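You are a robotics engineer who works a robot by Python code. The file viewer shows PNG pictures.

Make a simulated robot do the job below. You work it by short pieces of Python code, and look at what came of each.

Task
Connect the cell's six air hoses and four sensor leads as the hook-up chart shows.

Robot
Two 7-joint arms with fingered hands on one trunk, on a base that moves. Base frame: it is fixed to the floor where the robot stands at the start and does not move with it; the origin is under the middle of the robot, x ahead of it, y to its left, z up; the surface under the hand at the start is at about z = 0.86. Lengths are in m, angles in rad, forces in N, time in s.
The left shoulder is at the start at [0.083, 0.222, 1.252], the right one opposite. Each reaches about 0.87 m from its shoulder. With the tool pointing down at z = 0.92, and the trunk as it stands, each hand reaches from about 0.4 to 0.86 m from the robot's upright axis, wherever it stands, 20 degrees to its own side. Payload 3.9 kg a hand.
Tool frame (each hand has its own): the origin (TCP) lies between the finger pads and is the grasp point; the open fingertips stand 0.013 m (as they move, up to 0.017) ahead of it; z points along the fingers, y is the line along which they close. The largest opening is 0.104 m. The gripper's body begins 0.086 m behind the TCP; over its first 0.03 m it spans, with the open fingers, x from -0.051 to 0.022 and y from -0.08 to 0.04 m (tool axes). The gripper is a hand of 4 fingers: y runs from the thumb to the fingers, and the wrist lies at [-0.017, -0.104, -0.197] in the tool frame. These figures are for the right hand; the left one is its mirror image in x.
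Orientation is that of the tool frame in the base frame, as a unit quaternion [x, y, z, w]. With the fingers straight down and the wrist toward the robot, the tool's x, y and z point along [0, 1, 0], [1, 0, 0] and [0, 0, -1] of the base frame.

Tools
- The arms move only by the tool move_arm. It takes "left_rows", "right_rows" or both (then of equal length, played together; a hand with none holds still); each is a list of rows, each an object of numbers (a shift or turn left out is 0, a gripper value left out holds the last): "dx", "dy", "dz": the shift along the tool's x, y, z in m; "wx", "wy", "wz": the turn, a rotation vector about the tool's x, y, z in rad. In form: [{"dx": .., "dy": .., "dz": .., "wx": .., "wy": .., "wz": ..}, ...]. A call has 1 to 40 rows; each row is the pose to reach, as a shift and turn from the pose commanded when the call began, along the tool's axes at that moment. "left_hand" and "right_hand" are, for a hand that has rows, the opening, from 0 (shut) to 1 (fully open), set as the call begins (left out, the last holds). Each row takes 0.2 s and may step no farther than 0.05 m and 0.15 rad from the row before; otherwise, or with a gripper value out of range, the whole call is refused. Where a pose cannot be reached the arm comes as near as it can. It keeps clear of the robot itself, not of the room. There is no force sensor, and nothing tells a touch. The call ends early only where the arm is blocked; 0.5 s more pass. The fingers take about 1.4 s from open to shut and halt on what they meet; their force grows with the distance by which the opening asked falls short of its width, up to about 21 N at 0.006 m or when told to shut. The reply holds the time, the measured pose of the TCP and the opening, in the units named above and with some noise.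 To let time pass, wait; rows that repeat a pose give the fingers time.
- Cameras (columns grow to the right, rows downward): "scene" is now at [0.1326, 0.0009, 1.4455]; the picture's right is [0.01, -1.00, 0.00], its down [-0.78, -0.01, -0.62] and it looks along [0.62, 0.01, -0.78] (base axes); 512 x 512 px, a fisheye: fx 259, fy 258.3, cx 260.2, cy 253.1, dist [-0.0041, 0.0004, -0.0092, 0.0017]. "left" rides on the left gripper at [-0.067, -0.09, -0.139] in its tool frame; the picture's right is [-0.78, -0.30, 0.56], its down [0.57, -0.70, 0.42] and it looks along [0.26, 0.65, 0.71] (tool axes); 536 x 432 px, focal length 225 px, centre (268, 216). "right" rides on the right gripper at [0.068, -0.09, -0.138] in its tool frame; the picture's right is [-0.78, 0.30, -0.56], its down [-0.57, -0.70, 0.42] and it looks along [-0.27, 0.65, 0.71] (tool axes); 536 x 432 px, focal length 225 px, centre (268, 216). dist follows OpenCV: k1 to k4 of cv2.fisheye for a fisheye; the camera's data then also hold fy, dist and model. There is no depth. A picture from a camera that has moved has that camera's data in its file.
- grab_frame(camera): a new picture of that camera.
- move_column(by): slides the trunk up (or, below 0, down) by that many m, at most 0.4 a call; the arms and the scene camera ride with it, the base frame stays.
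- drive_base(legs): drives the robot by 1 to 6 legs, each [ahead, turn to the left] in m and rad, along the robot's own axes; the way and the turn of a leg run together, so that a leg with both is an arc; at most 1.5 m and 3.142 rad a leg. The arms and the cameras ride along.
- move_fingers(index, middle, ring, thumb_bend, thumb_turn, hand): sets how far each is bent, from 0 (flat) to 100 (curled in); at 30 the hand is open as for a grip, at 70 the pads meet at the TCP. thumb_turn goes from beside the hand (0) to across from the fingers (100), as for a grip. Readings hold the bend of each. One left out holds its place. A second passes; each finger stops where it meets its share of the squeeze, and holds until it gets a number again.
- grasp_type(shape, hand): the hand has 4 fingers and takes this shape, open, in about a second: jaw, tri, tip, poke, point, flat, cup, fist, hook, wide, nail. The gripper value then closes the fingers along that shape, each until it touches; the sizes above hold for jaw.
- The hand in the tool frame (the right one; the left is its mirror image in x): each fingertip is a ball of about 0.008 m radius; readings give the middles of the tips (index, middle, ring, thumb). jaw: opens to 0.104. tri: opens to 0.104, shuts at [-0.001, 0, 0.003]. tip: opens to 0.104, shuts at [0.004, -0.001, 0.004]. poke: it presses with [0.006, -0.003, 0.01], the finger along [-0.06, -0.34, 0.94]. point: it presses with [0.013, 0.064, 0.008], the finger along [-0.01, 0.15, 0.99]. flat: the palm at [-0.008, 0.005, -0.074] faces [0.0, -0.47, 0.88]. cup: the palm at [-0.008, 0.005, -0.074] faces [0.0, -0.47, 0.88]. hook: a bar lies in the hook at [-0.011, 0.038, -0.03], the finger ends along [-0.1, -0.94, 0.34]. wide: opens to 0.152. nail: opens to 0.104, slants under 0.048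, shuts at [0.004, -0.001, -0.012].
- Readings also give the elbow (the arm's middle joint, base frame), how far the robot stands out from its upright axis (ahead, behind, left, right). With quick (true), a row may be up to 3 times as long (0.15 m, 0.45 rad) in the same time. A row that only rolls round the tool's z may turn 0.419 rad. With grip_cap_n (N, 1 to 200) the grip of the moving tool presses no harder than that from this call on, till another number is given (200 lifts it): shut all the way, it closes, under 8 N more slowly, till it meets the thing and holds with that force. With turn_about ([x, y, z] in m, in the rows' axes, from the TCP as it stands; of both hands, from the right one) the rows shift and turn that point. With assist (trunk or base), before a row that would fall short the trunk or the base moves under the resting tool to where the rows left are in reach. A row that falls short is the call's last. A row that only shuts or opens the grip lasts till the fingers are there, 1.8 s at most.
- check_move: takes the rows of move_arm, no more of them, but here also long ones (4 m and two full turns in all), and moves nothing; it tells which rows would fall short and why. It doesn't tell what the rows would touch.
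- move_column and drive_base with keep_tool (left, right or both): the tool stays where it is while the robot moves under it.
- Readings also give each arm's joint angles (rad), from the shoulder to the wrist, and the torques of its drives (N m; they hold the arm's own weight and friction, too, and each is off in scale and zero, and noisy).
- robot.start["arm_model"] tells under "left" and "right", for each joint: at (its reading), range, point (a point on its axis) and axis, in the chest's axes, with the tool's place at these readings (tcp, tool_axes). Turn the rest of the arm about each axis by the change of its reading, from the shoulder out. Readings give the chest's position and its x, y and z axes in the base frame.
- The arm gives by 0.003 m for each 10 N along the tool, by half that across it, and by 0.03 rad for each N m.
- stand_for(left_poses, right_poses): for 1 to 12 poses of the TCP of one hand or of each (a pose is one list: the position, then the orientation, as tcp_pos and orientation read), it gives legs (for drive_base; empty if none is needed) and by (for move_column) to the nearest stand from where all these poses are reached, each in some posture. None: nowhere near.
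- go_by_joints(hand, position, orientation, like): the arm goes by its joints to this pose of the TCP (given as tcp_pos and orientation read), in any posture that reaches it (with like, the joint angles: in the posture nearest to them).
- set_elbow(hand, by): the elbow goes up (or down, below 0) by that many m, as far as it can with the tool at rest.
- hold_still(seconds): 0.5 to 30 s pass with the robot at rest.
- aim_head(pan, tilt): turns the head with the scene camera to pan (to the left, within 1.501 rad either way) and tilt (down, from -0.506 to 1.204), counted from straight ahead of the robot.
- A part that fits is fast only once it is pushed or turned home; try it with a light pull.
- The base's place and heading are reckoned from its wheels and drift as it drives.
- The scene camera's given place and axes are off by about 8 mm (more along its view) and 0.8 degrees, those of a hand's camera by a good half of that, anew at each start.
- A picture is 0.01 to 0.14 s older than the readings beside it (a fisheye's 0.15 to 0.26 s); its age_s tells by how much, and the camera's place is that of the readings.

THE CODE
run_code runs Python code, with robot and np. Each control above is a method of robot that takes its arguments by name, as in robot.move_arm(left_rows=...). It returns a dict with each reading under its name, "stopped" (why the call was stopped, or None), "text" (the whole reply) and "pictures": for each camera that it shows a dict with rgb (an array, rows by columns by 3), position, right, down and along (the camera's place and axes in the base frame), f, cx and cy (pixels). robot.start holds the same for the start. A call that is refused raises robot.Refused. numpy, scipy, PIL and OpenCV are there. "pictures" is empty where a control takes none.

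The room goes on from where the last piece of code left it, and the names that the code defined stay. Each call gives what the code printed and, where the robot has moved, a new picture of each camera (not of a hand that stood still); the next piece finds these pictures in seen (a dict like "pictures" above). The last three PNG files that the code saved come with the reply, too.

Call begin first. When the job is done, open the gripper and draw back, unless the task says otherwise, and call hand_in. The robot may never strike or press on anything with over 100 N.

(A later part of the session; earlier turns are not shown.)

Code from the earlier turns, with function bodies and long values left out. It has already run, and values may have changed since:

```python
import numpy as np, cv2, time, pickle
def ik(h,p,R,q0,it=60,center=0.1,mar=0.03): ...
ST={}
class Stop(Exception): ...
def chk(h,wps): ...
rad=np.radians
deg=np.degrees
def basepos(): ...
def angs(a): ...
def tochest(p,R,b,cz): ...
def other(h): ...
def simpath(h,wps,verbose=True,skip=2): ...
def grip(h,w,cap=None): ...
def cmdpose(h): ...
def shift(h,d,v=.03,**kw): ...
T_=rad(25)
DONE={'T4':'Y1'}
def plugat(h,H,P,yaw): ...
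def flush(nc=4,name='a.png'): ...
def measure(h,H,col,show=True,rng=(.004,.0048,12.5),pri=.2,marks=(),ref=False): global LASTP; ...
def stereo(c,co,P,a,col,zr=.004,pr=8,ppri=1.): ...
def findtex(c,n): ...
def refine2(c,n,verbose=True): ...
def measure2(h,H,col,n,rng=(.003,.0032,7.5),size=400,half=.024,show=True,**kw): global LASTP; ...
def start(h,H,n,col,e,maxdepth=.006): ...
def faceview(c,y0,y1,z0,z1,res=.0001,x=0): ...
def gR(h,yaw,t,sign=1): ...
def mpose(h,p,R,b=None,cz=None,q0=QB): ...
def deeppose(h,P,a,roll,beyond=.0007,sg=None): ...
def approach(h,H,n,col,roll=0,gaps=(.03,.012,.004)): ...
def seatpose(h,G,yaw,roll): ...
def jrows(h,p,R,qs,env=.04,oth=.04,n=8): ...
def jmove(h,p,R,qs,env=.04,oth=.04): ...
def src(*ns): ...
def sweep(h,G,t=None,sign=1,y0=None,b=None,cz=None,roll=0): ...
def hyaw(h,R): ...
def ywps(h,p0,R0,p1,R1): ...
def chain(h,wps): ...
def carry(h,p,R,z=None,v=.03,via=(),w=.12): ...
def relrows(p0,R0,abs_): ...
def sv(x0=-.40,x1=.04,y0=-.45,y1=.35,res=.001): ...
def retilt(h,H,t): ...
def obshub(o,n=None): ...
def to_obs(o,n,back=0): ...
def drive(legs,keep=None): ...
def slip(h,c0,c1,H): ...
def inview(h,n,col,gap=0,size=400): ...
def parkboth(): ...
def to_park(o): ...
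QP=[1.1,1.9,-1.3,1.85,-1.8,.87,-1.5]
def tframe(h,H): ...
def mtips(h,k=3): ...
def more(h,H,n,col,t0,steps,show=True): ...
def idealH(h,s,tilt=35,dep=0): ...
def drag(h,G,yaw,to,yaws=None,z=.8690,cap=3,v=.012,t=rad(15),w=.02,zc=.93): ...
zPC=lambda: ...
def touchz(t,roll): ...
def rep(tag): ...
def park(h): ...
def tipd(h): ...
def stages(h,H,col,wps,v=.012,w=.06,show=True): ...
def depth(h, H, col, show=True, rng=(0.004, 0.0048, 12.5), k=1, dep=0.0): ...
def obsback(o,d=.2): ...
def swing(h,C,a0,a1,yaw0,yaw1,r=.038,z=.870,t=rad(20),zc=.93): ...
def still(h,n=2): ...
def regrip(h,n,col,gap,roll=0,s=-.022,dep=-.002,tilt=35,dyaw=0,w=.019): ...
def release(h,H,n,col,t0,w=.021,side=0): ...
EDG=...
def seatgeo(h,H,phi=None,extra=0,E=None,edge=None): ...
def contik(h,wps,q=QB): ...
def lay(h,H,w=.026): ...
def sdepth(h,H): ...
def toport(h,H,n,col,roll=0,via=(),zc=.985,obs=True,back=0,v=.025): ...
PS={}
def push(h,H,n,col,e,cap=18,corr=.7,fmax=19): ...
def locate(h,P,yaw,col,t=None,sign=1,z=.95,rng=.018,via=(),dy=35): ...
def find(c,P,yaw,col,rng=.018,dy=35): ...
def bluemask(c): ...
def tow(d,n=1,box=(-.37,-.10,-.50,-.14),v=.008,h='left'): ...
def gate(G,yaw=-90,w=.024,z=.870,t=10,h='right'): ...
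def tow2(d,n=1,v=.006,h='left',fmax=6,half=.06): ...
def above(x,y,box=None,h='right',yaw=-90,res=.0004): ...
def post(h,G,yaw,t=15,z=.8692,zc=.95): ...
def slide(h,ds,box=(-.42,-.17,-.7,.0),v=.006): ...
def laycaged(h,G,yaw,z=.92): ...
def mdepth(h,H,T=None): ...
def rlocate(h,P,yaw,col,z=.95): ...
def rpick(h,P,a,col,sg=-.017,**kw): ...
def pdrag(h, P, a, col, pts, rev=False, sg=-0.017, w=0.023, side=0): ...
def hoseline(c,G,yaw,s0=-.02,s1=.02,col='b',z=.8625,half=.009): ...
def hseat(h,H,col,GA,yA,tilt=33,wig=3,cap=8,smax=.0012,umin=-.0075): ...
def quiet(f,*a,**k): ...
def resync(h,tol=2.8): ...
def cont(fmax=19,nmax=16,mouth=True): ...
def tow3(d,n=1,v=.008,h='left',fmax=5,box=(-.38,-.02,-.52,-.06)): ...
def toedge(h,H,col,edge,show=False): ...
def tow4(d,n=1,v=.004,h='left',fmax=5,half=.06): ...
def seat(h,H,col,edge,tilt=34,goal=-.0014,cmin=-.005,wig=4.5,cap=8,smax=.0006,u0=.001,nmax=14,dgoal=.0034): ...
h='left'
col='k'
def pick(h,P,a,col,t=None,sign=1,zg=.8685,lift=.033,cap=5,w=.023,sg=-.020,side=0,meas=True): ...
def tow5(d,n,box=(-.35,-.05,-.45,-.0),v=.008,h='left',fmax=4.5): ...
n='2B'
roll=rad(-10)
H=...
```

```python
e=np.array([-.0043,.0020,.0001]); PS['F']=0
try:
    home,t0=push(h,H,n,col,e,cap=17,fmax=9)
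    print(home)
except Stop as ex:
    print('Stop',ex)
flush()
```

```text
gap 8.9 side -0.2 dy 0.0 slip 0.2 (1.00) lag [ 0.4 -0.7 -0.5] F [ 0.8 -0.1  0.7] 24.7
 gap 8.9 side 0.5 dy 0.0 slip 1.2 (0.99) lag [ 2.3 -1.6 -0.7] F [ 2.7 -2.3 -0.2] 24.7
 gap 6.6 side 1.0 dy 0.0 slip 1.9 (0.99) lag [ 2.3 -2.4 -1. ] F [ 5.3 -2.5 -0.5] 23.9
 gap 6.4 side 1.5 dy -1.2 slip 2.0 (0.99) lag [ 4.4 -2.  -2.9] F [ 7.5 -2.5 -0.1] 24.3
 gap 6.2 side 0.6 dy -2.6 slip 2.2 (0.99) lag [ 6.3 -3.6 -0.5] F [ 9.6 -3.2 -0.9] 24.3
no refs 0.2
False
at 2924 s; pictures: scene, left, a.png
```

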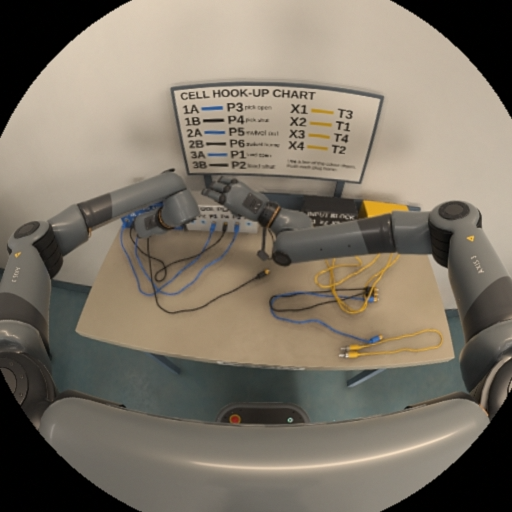

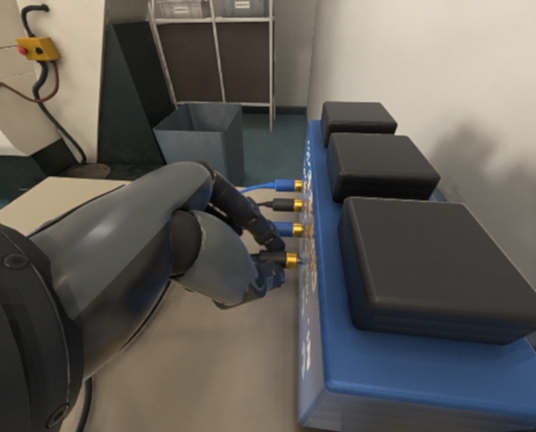

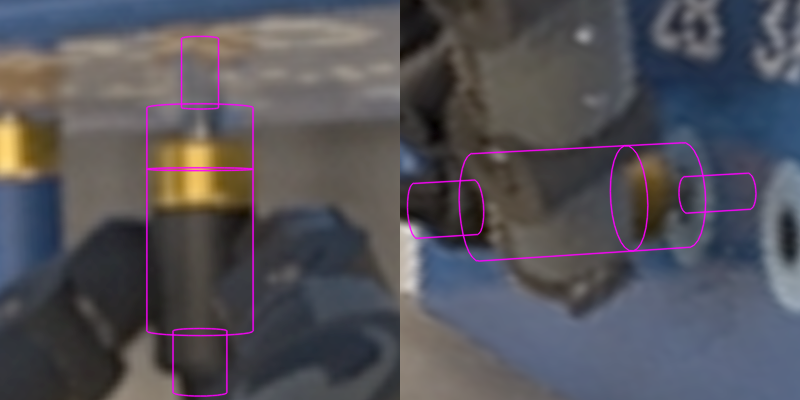

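```python
try:
    home,t0=cont(19); print(home)
except Stop as ex:
    print('Stop',ex)
flush()
```

```text
gap 5.7 side -1.0 dy -3.5 slip 2.7 (0.99) lag [ 7.5 -2.3  0.1] F [12.4 -3.7 -0.2] 23.0
 gap 0.7 side 1.2 dy -3.4 slip 2.6 (0.98) lag [ 4.9 -4.6  0.2] F [12.5 -4.  -0.4] 23.0
 gap 0.5 side 1.1 dy -3.4 slip 2.7 (0.97) lag [ 6.9 -4.8  0.4] F [12.9 -3.7  0.7] 23.0
 gap 1.1 side 1.1 dy -3.4 slip 3.4 (0.97) lag [ 9.1 -4.3 -0. ] F [16.8 -3.4  1.3] 24.4
no refs None
True
at 2927 s; pictures: scene, left, a.png
```

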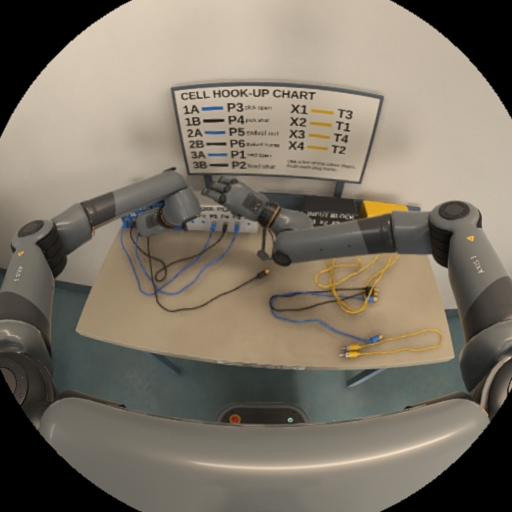

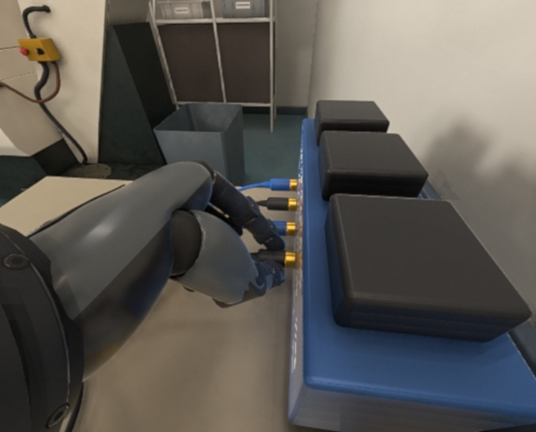

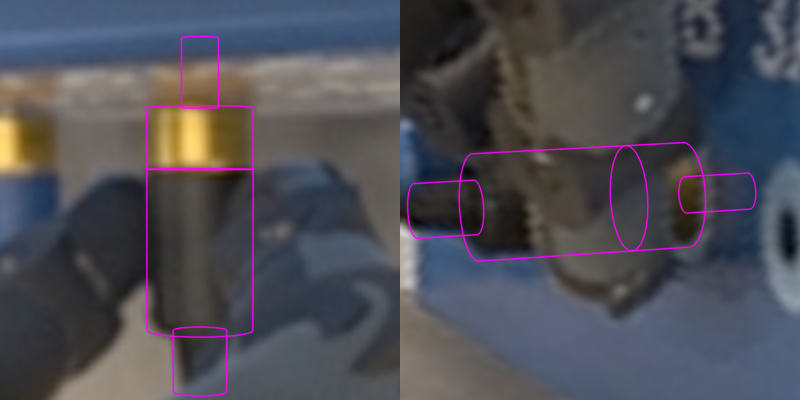

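```python
try:
    release(h,H,n,col,t0,w=.019); DONE[n]='K3'
    shift(h,[0,0,.04]); carry(h,*park(h),z=1.0); to_park(other(h))
except Stop as ex:
    print('Stop',ex)
sv(-.40,.04,-.55,.42)
print(DONE)
flush()
```

```text
pull F [-6.1  0.1  0.9] from [ 1.7 -1.9  1.1] moved -2.2
{'T4': 'Y1', 'X3': 'Y1', 'T3': 'Y2', 'X1': 'Y2', '1A': 'B1', 'T2': 'Y3', 'X4': 'Y3', 'P3': 'B1', '1B': 'K1a', 'P4': 'K1b', '2A': 'B2a', 'P5': 'B2b', '2B': 'K3'}
at 2949 s; pictures: scene, right, left, a.png
```

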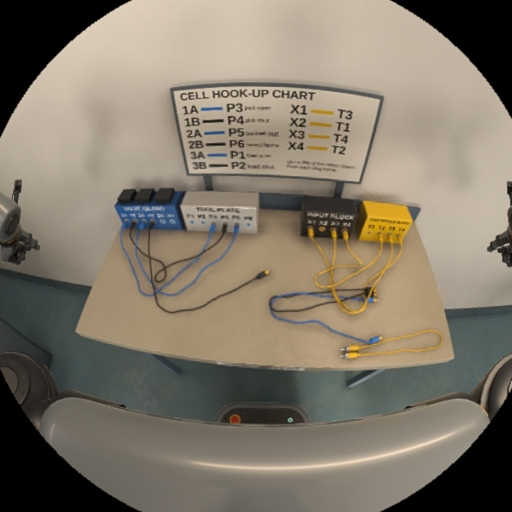

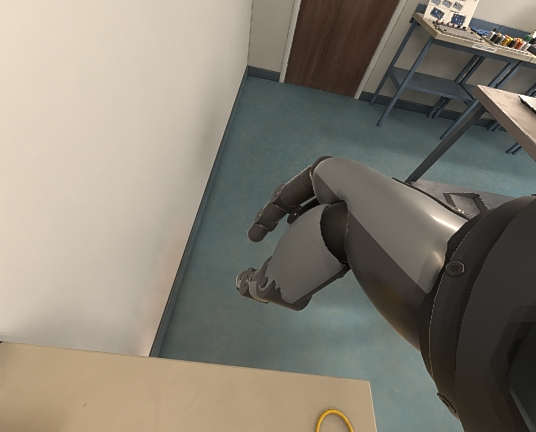

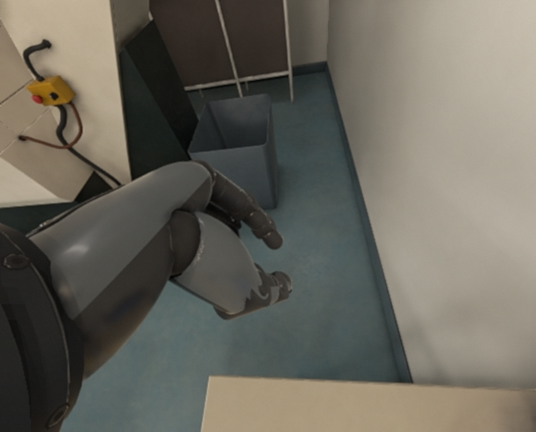

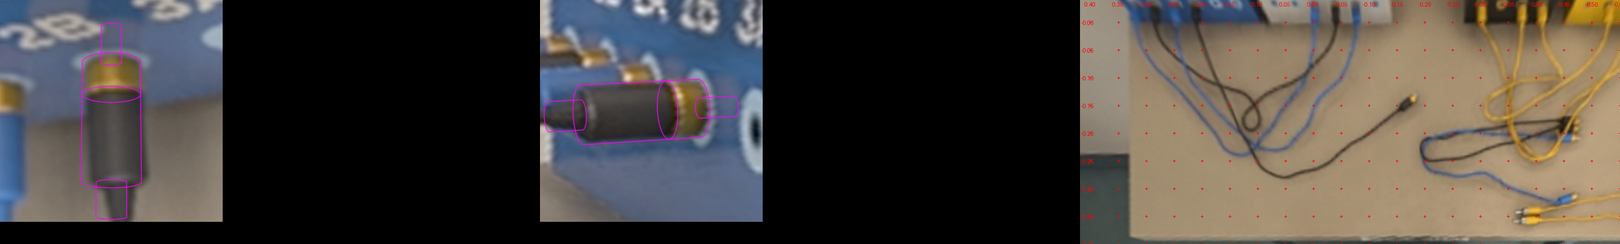

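```python
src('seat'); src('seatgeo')
h='left'; col='k'
try:
    P,a,ok=locate(h,[-.137,-.178],rad(-50),col,z=.98)
    print(P,deg(angs(a)),ok)
except Stop as ex:
    print('Stop',ex)
flush()
```

```text
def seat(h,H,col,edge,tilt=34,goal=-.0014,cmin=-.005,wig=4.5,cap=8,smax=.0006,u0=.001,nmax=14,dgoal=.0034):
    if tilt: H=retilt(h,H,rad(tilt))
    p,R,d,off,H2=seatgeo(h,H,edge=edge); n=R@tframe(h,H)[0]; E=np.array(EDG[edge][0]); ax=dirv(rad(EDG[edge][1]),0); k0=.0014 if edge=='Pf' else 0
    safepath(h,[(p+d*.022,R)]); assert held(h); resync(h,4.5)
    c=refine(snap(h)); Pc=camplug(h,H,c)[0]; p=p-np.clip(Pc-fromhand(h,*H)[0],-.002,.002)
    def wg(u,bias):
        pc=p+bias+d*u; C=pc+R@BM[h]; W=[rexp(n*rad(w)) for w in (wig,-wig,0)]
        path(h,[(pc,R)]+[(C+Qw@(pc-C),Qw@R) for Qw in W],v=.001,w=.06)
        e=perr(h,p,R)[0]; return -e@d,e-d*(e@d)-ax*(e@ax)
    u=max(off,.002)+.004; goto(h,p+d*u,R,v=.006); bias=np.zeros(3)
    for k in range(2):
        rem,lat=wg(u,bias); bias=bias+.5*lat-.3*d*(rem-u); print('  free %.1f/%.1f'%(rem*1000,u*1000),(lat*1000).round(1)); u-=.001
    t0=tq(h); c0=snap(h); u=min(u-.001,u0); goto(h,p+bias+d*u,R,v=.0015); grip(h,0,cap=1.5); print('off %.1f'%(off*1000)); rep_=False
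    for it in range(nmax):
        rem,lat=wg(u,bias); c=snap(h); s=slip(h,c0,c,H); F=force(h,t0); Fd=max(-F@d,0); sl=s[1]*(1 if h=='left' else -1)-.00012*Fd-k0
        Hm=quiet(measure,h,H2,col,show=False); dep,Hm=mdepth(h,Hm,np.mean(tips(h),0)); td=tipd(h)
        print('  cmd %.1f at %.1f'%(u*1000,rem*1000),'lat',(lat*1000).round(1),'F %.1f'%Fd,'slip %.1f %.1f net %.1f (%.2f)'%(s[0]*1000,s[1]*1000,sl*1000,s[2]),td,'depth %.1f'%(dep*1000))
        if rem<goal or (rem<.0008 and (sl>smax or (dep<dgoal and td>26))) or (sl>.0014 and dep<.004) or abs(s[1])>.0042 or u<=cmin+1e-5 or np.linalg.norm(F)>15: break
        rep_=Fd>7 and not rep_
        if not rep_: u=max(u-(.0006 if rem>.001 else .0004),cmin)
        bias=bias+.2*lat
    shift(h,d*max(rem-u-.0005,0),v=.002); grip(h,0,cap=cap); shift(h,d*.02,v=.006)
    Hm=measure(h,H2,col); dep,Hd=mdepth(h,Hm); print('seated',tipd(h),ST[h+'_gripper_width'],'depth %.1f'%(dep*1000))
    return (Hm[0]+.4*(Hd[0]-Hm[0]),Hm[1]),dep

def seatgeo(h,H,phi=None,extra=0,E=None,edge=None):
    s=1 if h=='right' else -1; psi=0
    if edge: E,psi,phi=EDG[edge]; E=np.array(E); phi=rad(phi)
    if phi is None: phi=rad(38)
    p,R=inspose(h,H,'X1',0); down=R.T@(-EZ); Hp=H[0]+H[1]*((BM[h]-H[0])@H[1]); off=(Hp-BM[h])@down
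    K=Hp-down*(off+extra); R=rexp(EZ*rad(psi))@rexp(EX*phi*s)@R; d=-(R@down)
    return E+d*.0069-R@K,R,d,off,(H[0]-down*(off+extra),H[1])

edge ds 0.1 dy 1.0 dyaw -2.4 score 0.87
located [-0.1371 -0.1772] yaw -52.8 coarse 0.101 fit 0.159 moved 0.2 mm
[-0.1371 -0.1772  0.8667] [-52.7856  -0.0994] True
at 2955 s; pictures: scene, left, a.png
```

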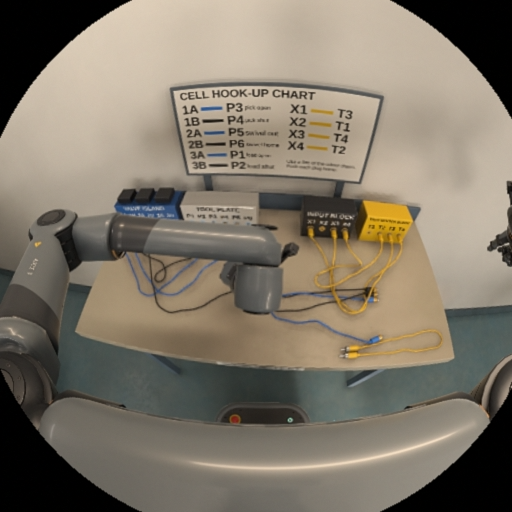

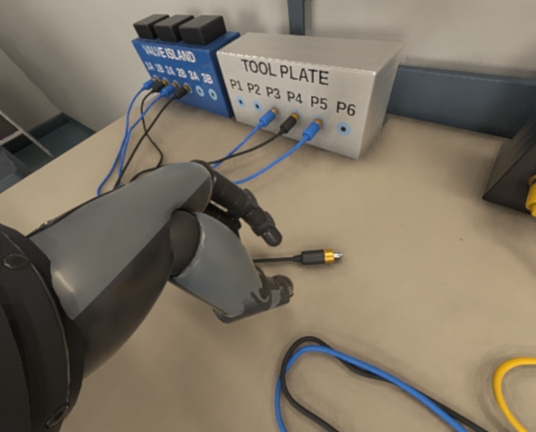

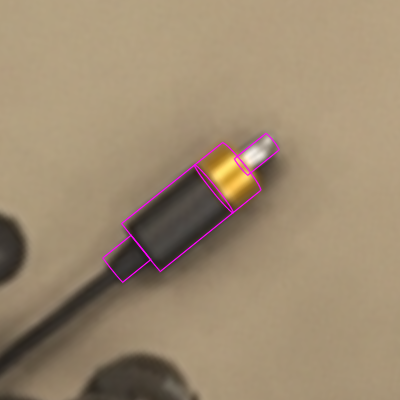

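```python
try:
    H=pick(h,P,a,col,lift=.015,sg=-.0175)
    print(mdepth(h,H)[0]*1000)
    for y in (.02,-.03,-.07):
        EDG['Pf']=([0,y,.965],-90,-38)
        p,R,d,off,_=seatgeo(h,retilt(h,H,rad(34)),edge='Pf')
        q,e_,m=ik(h,*tochest(p,R,basepos(),ST['chest position'][2]),np.array(ST[h+'_joint angles']) if h+'_joint angles' in ST else QP,it=40,center=.03)
        print(y,e_,m)
except Stop as ex:
    print('Stop',ex)
flush()
```

```text
down 0 [-0.  -0.8 -0.8] [-0.3  0.2 -2.1] closed 0.0096 27.2 -2.5 | 0.0113 25.7 -3.0 | 26.1 -0.7 | 24.5 -0.7 | 24.5 -0.6 | up 0.0059 24.5
edge ds 0.8 dy -1.8 dyaw -3.8 score 0.82
off by height 3.8
7.329427652976786
0.02 2.8503944994390524e-05 0.1502331571259674
-0.03 3.72014195548977e-05 0.045772848782638764
-0.07 0.011018606404408828 0.029999999999999805
at 2963 s; pictures: scene, left, a.png
```

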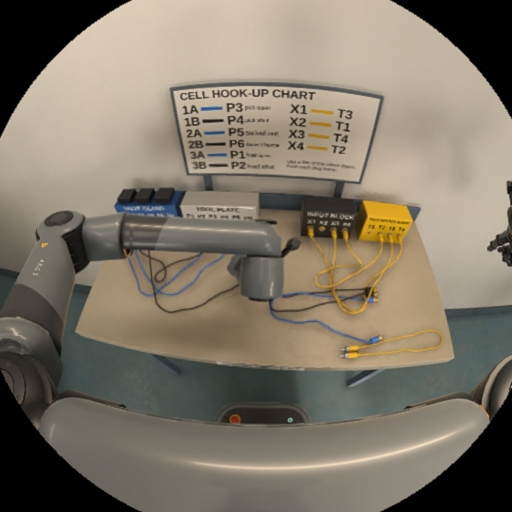

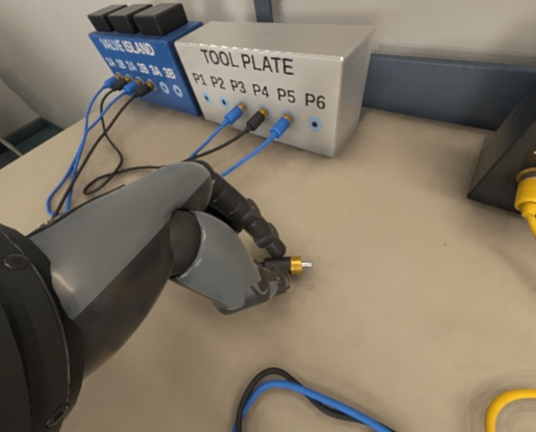

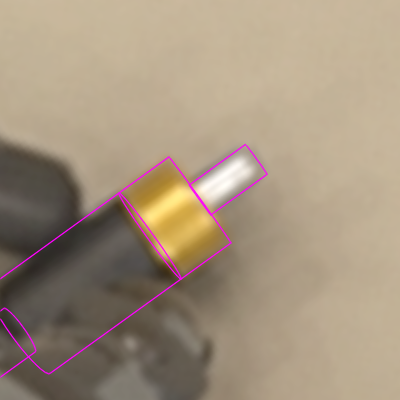

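```python
EDG['Pf']=([0,0.02,.965],-90,-38)
try:
    stages(h,H,col,[plugat(h,H,[-.135,-.12,.905],rad(-60)),plugat(h,H,[-.115,-.05,.935],rad(-75))],show=False)
    toedge(h,H,col,'Pf')
except Stop as ex:
    print('Stop',ex)
flush()
```

```text
at [-0.146 -0.099  0.911] tips 24.9 0.0058 [-0.23  0.8   0.98]
 at [-0.12  -0.026  0.941] tips 24.9 0.0058 [-0.55  0.7   0.95]
 at [-0.1    0.025  0.95 ] tips 24.2 0.0064 [ 0.35 -0.82  0.98]
 at [-0.06   0.025  0.99 ] tips 23.7 0.0063 [-0.37  1.61  0.87]
 at [-0.017  0.025  0.989] tips 23.7 0.0063 [-0.57  1.68  0.89]
refine left ['3B', 'P1', 'P2', 'P6'] [ 0.2  0.5  1.3  0.9 -0.9  0.1] res 0.06
at 2973 s; pictures: scene, left, a.png
```

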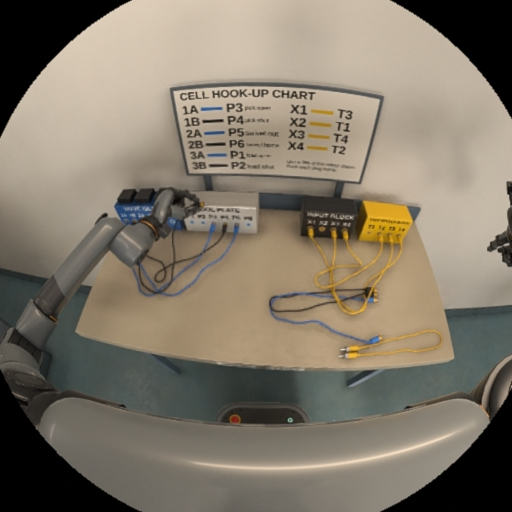

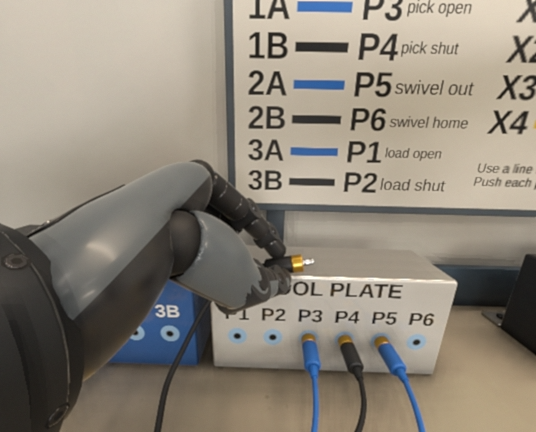

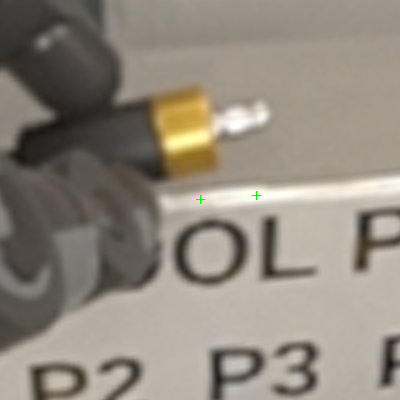

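```python
try:
    H=measure(h,H,col,show=False)
    H,dep=seat(h,H,col,'Pf',u0=.001)
except Stop as ex:
    print('Stop',ex)
flush()
```

```text
edge ds 0.5 dy -0.7 dyaw 13.4 score 0.86
  free 6.0/7.5 [ 0.5 -0.   0.4]
  free 6.4/6.5 [ 0.5 -0.   0.4]
off 3.5
  cmd 1.0 at 4.7 lat [-0.4 -0.  -0.3] F 3.8 slip -0.8 0.6 net -1.3 (0.99) 25.4 depth 5.8
  cmd 0.4 at 3.1 lat [-0.3 -0.  -0.2] F 4.7 slip -1.3 1.8 net -0.1 (0.99) 26.0 depth 5.0
  cmd -0.2 at 2.7 lat [ 0.6 -0.   0.5] F 3.5 slip -2.0 2.6 net 0.7 (0.99) 26.0 depth 2.3
  cmd -0.8 at 0.9 lat [ 0.1 -0.   0.1] F 2.5 slip -3.5 3.3 net 1.6 (0.99) 27.2 depth 2.1
edge ds 3.2 dy 1.6 dyaw -4.1 score 0.83
seated 26.4 0.0089 depth 0.9
at 2991 s; pictures: scene, left, a.png
```

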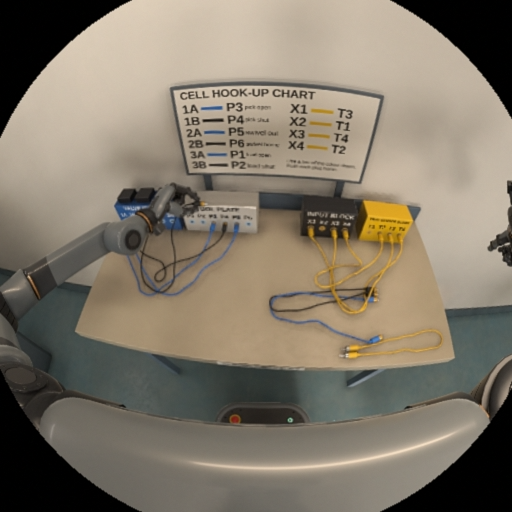

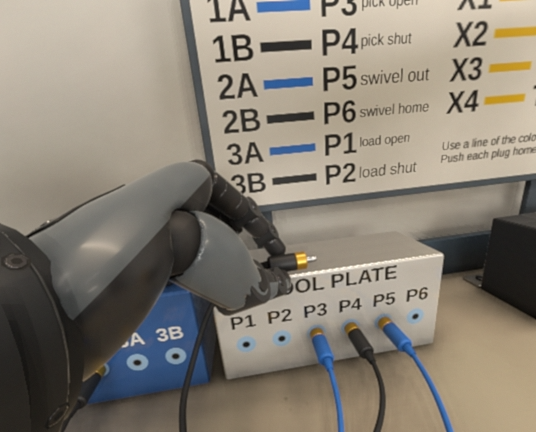

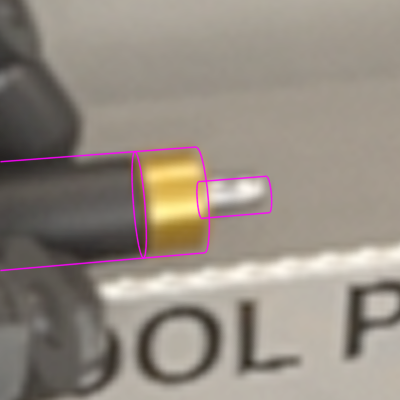

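```python
n='P6'; roll=rad(-10)
try:
    H=toport(h,H,n,col,roll=roll,zc=.96,via=[([-.13,.02,.98],gR(h,rad(-60),T_))])
    resync(h); dep=sdepth(h,H)
except Stop as ex:
    print('Stop',ex)
flush()
```

```text
posture differs [ 0.04  1.54 -0.65  1.82  0.52  1.2   0.23] [1.319, 1.695, -2.145, 1.899, 0.827, 1.405, -0.04]
ref 2 0.82 [-0.   0.   0.4 -0.3 -0.6  0.1] | edge ds 1.5 dy -0.3 dyaw -2.6 score 0.83
stereo dz -0.4 dpitch -4.5  scores 0.62 0.73
   tip-port mm [-48.7   2.   -0. ] angles [ 2.9 -4.3] lag [ 0.5 -1.6 -0.9]
ref 2 0.83 [-0.1  1.4  1.4  0.9 -0.9  0.7] | edge ds 0.5 dy 0.8 dyaw -3.8 score 0.82
stereo dz -0.6 dpitch 0.0  scores 0.62 0.78
   tip-port mm [-42.3   1.4   0.8] angles [-2.4  0. ] lag [ 0.7 -0.1  0.1]
DEPTH 0.8 side -0.1 s -23.3 tilt 36 tips 25.1
DEPTH 0.8 side -0.1 s -23.3 tilt 36 tips 25.1
at 3011 s; pictures: scene, right, left, a.png
```

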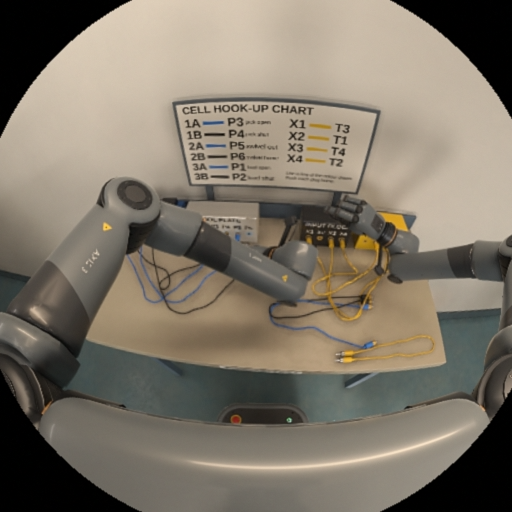

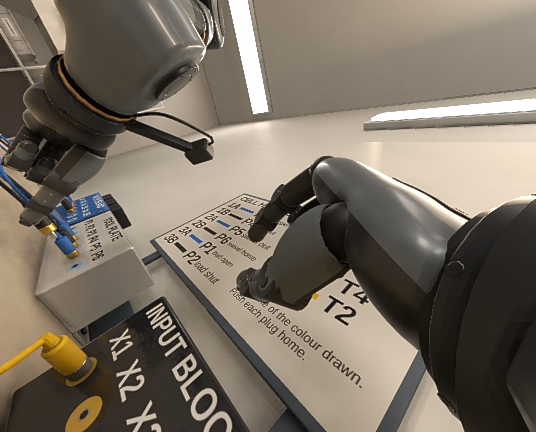

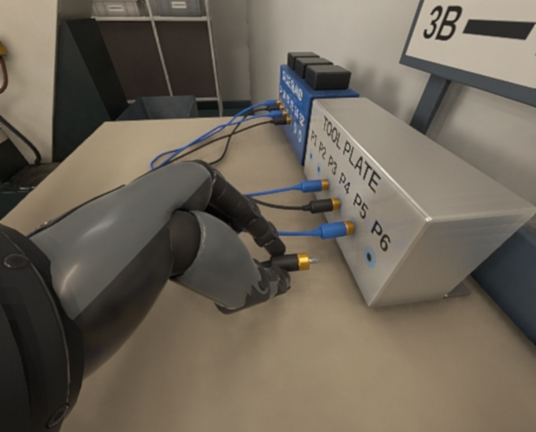

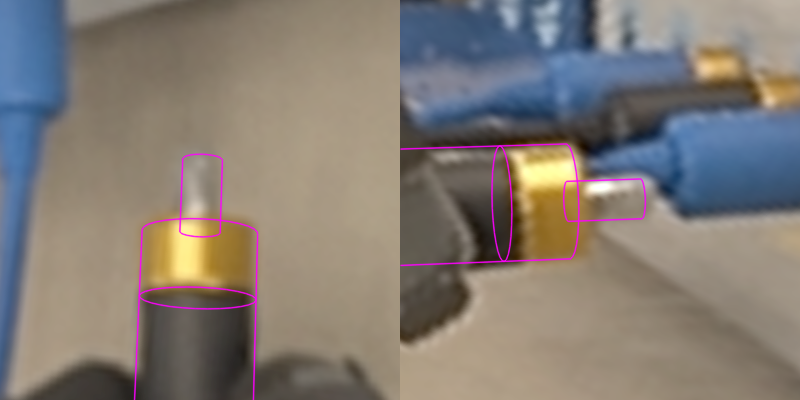

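```python
try:
    grip(h,0,cap=10.5)
    H,e=approach(h,H,n,col,roll=roll); sdepth(h,H)
except Stop as ex:
    print('Stop',ex)
flush()
```

```text
ref 2 0.81 [ 0.  -0.4  0.  -0.6 -0.4 -0. ] | edge ds 0.7 dy 0.2 dyaw 1.1 score 0.82
stereo dz 0.6 dpitch 1.8  scores 0.61 0.83
   tip-port mm [-29.5   1.7   2.2] angles [0.4 1.7] lag [ 0.3 -2.6 -1. ]
ref 1 0.77 [-0.3  0.1 -0.1  0.   0.1  0.1] | edge ds -0.1 dy -0.3 dyaw -2.6 score 0.78
stereo dz 0.1 dpitch -0.7  scores 0.57 0.80
   tip-port mm [-13.1  -1.3  -0.9] angles [-1.4 -1. ] lag [ 1.  -1.6 -0. ]
ref 1 0.75 [-0.4  0.4  0.3  0.3  0.1  0.2] | edge ds -0.1 dy -0.5 dyaw -0.6 score 0.80
stereo dz 0.2 dpitch -0.5  scores 0.58 0.69
   tip-port mm [-5.1  0.2 -0.8] angles [ 0.3 -1. ] lag [ 1.  -1.2  1.1]
DEPTH 0.1 side -0.3 s -23.0 tilt 34 tips 25.9
at 3016 s; pictures: scene, left, a.png
```

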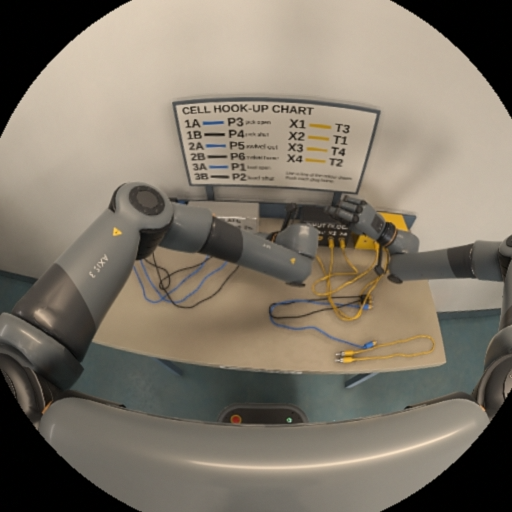

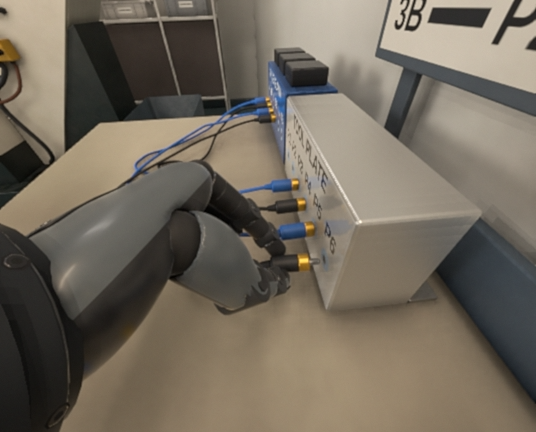

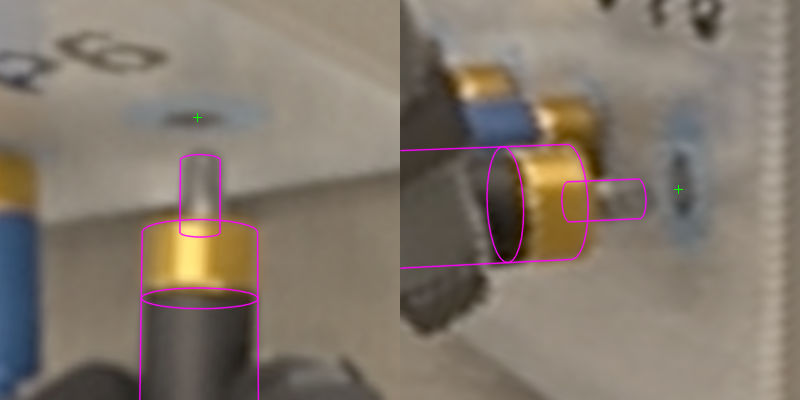

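```python
e=np.array([e[0],e[1],-.0015]); PS['F']=0
try:
    home,t0=push(h,H,n,col,e,cap=17,fmax=9)
    print(home)
except Stop as ex:
    print('Stop',ex)
flush()
```

```text
gap 10.3 side -0.1 dy 0.0 slip 0.2 (0.99) lag [ 2.1 -0.7  0.2] F [ 1.6  0.2 -0.4] 25.9
 gap 9.5 side 0.8 dy 0.0 slip 1.4 (0.98) lag [ 3.  -1.2  0.1] F [ 3.9 -0.4 -0.7] 23.2
 gap 6.3 side 1.8 dy 0.0 slip 1.7 (0.98) lag [ 2.6 -2.8 -0.6] F [ 6.7 -1.1 -1.3] 23.2
 gap 6.5 side 0.6 dy -1.4 slip 1.9 (0.98) lag [ 4.9 -2.3 -0.9] F [ 8.3 -1.9 -0.8] 22.7
 gap 5.6 side 0.3 dy -2.3 slip 2.2 (0.98) lag [ 6.  -2.6 -1. ] F [10.5 -2.2 -1.1] 22.7
False
at 3020 s; pictures: scene, left, a.png
```

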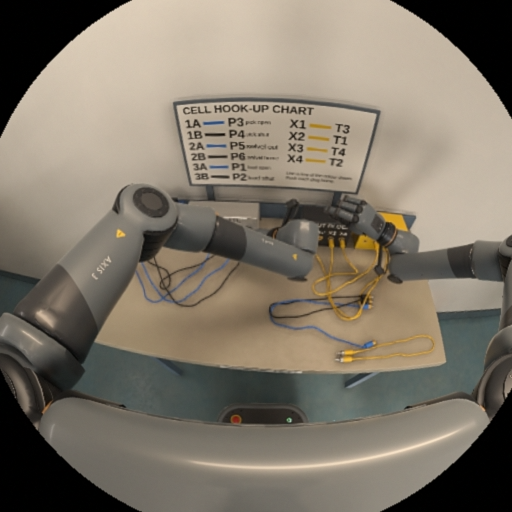

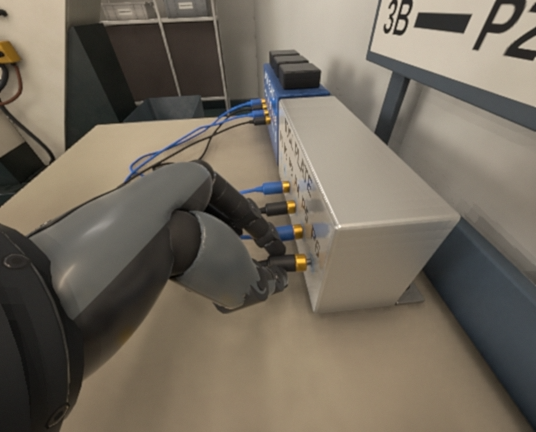

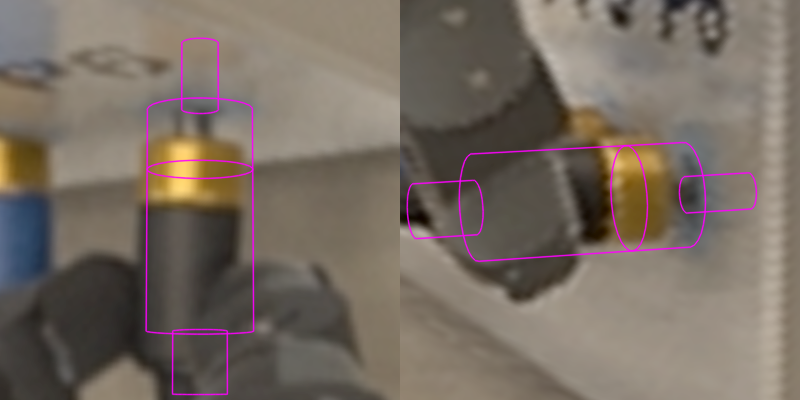

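```python
try:
    home,t0=cont(19); print(home)
except Stop as ex:
    print('Stop',ex)
flush()
```

```text
gap 2.1 side 0.0 dy -3.0 slip 1.8 (0.97) lag [ 5.2 -2.1 -0.5] F [ 9.8 -2.1 -1.2] 22.7
 gap 0.8 side 0.8 dy -3.0 slip 2.0 (0.96) lag [ 6.  -2.4 -1.1] F [12.1 -2.1 -1. ] 22.7
 gap 1.1 side 0.8 dy -3.0 slip 2.6 (0.96) lag [ 8.1 -2.4 -1.1] F [14.7 -0.7 -2. ] 22.7
 gap 2.7 side -0.2 dy -3.0 slip 4.0 (0.96) lag [10.4 -1.2 -1.5] F [14.5 -2.1 -3.1] 23.4
 gap 2.6 side -0.9 dy -3.4 slip 6.3 (0.96) lag [10.4 -1.2 -1.1] F [16.9 -3.1 -3.5] 23.7
no refs 0.43
True
at 3024 s; pictures: scene, left, a.png
```

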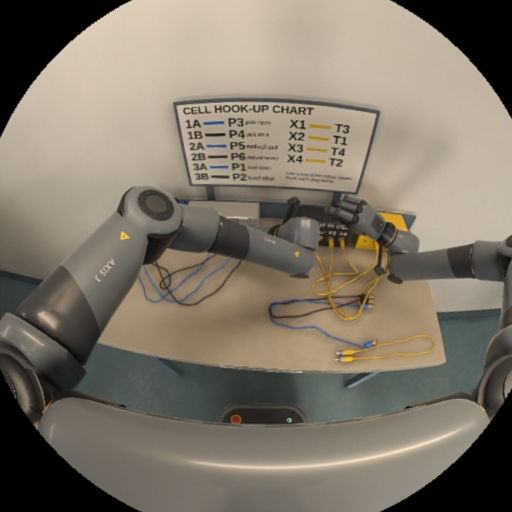

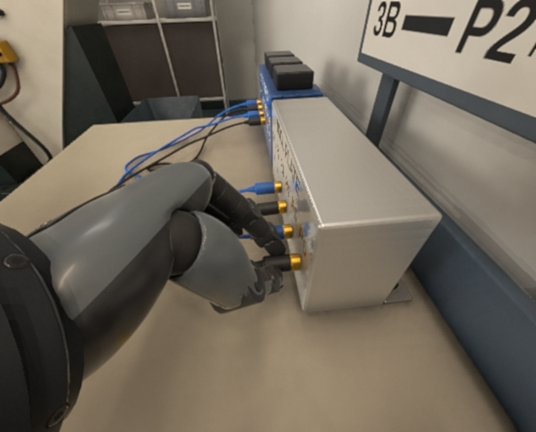

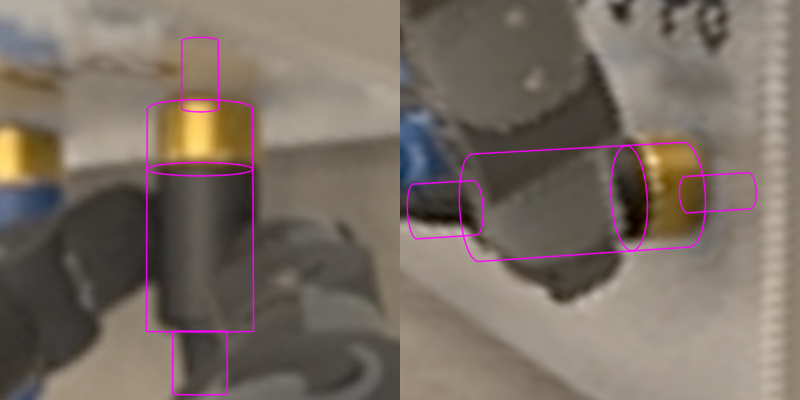

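```python
try:
    release(h,H,n,col,t0,w=.019); DONE[n]='K3'
    flush()
    shift(h,[0,0,.04]); carry(h,*park(h),z=1.0); to_park(other(h))
except Stop as ex:
    print('Stop',ex)
sv(-.40,.04,-.70,.35)
flush('b.png') if 'name' in flush.__code__.co_varnames[:1] else flush()
```

```text
pull F [-8.9 -0.   0.3] from [-1.  -0.7 -2.4] moved -2.6
sim left: env 0.087 other 0.091 jmar 0.03 err 0.1572 [-0.2   2.54 -0.6   2.22  1.2  -0.62 -2.97]
left hand would fall short: row 3, 4 (row 3: joint 3, 7 at its end (1 is at the shoulder); short by 0.023 m and 0.017 rad; another posture of the arm reaches the last pose; with assist the robot looks for a place from which the rows are in reach)
Stop path refused
at 3032 s; pictures: scene, left, a.png
```

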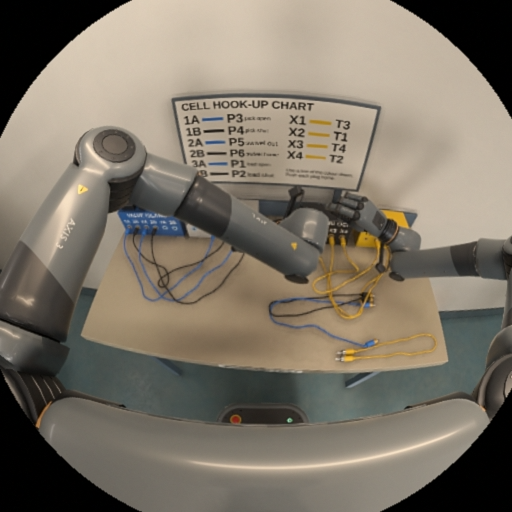

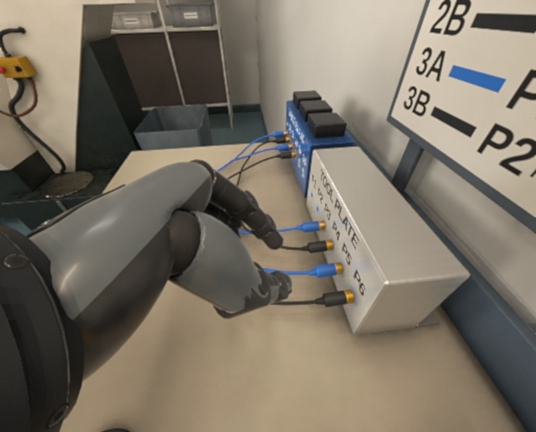

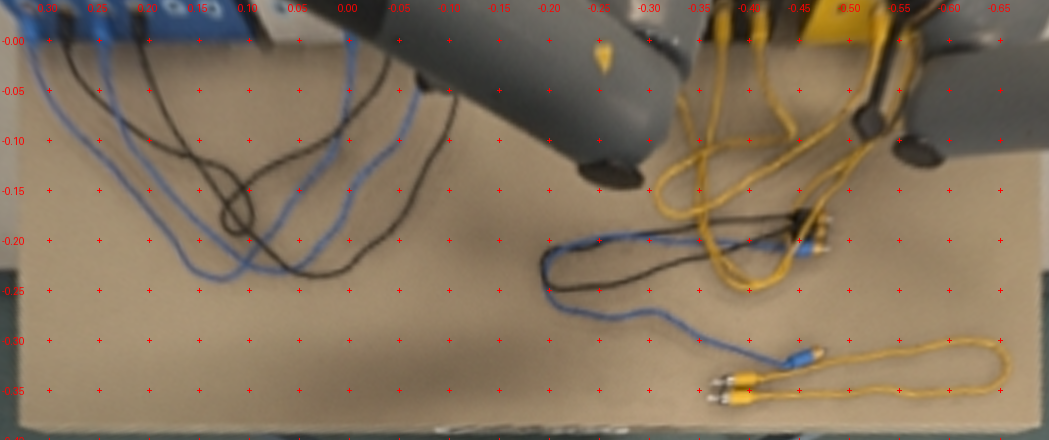

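```python
print([k for k in ST if 'joint' in k])
print(cmdpose('left')[0], np.round(ST['left_joint angles'],2) if 'left_joint angles' in ST else None)
print([ (j['range']) for j in robot.start['arm_model']['left']['joints']] if 'joints' in robot.start['arm_model']['left'] else robot.start['arm_model']['left'].keys())
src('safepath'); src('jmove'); print(QP)
```

```text
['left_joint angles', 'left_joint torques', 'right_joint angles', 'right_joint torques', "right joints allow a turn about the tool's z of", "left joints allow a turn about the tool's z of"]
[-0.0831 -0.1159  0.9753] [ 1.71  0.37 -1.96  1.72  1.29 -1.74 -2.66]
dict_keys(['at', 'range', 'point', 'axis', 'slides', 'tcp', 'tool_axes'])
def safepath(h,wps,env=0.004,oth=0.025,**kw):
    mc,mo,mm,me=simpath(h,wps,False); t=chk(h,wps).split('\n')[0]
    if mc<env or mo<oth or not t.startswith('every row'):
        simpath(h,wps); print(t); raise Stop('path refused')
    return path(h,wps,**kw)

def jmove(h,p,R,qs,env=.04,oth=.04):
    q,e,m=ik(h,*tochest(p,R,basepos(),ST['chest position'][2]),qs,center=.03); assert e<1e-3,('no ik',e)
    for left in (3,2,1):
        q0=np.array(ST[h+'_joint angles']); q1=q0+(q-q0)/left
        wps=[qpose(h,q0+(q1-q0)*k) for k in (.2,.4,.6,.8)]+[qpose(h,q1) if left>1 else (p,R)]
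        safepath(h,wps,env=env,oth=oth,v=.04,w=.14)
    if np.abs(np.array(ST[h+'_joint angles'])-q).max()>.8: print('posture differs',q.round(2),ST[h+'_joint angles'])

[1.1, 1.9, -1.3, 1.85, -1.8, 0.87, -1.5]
at 3032 s; pictures: none, as the robot has not moved
```

```python
print(np.round(robot.start['arm_model']['left']['range'],2)); print(ST['right_joint angles'])
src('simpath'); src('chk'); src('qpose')
try:
    to_park('right')
except Stop as ex: print('Stop',ex)
p0,R0=cmdpose('left')
for dp in ([0,0,.06],[0,.1,.05],[-.05,.15,.1],[-.05,.3,.1],[-.1,.3,.15]):
    print(dp,chk('left',chain('left',[(p0+dp,R0)])).split('\n')[0][:200])
```

```text
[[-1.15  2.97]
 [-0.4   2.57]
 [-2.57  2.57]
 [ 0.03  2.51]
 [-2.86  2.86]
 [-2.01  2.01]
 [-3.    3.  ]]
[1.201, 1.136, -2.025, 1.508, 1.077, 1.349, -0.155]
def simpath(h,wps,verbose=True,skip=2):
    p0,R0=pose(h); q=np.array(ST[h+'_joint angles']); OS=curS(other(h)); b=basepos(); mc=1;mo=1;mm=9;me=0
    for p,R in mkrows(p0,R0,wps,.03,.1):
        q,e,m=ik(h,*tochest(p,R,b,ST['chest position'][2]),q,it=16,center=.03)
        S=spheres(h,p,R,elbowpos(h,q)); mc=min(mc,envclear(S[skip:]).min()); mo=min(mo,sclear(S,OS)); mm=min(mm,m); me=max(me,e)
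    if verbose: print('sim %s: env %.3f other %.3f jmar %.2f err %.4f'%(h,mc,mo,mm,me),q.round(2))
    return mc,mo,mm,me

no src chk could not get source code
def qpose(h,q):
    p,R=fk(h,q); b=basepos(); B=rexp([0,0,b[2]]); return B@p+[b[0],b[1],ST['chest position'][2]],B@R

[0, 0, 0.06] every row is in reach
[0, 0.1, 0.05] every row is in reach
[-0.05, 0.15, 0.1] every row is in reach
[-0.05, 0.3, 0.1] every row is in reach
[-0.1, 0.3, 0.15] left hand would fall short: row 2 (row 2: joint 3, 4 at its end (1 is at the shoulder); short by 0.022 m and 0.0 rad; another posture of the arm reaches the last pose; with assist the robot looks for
at 3042 s; pictures: scene, right
```

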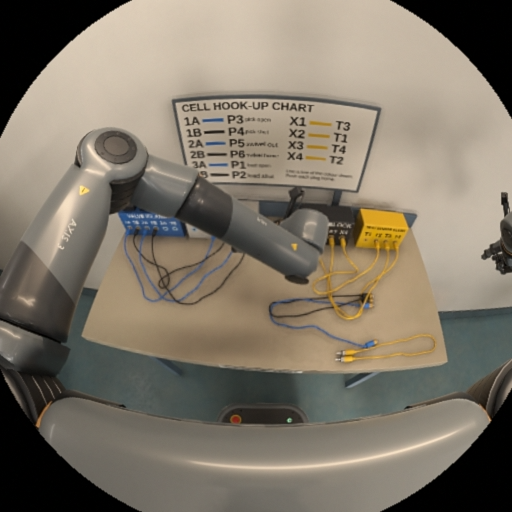

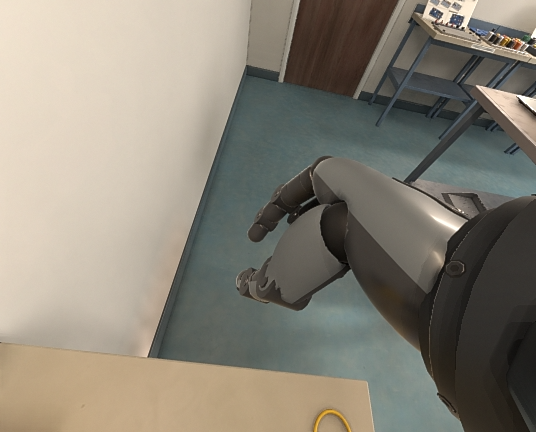

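```python
h='left'
p0,R0=cmdpose(h)
for tgt in ([-.16,-.05,1.10],[-.2,-.05,1.10],[-.2,-.1,1.12],[-.15,0,1.12]):
    print(tgt,chk(h,chain(h,[(p0+[0,0,.05],R0),(np.array(tgt),R0)])).split('\n')[0][:150]); simpath(h,chain(h,[(p0+[0,0,.05],R0),(np.array(tgt),R0)]))
print(park(h)[0], ST['chest position'])
```

```text
[-0.16, -0.05, 1.1] every row is in reach
sim left: env 0.088 other 0.296 jmar 0.26 err 0.0000 [ 2.17  0.7  -2.05  2.26  1.55 -1.66 -2.6 ]
[-0.2, -0.05, 1.1] every row is in reach
sim left: env 0.088 other 0.296 jmar 0.13 err 0.0000 [ 2.22  0.7  -2.04  2.38  1.61 -1.65 -2.5 ]
[-0.2, -0.1, 1.12] every row is in reach
sim left: env 0.088 other 0.290 jmar 0.25 err 0.0000 [ 2.26  0.59 -1.93  2.27  1.75 -1.7  -2.52]
[-0.15, 0, 1.12] every row is in reach
sim left: env 0.088 other 0.296 jmar 0.19 err 0.0000 [ 2.2   0.87 -2.13  2.32  1.46 -1.64 -2.7 ]
[-0.2668  0.4129  1.0728] [0.1672, -0.1591, 1.2701]
at 3042 s; pictures: scene
```

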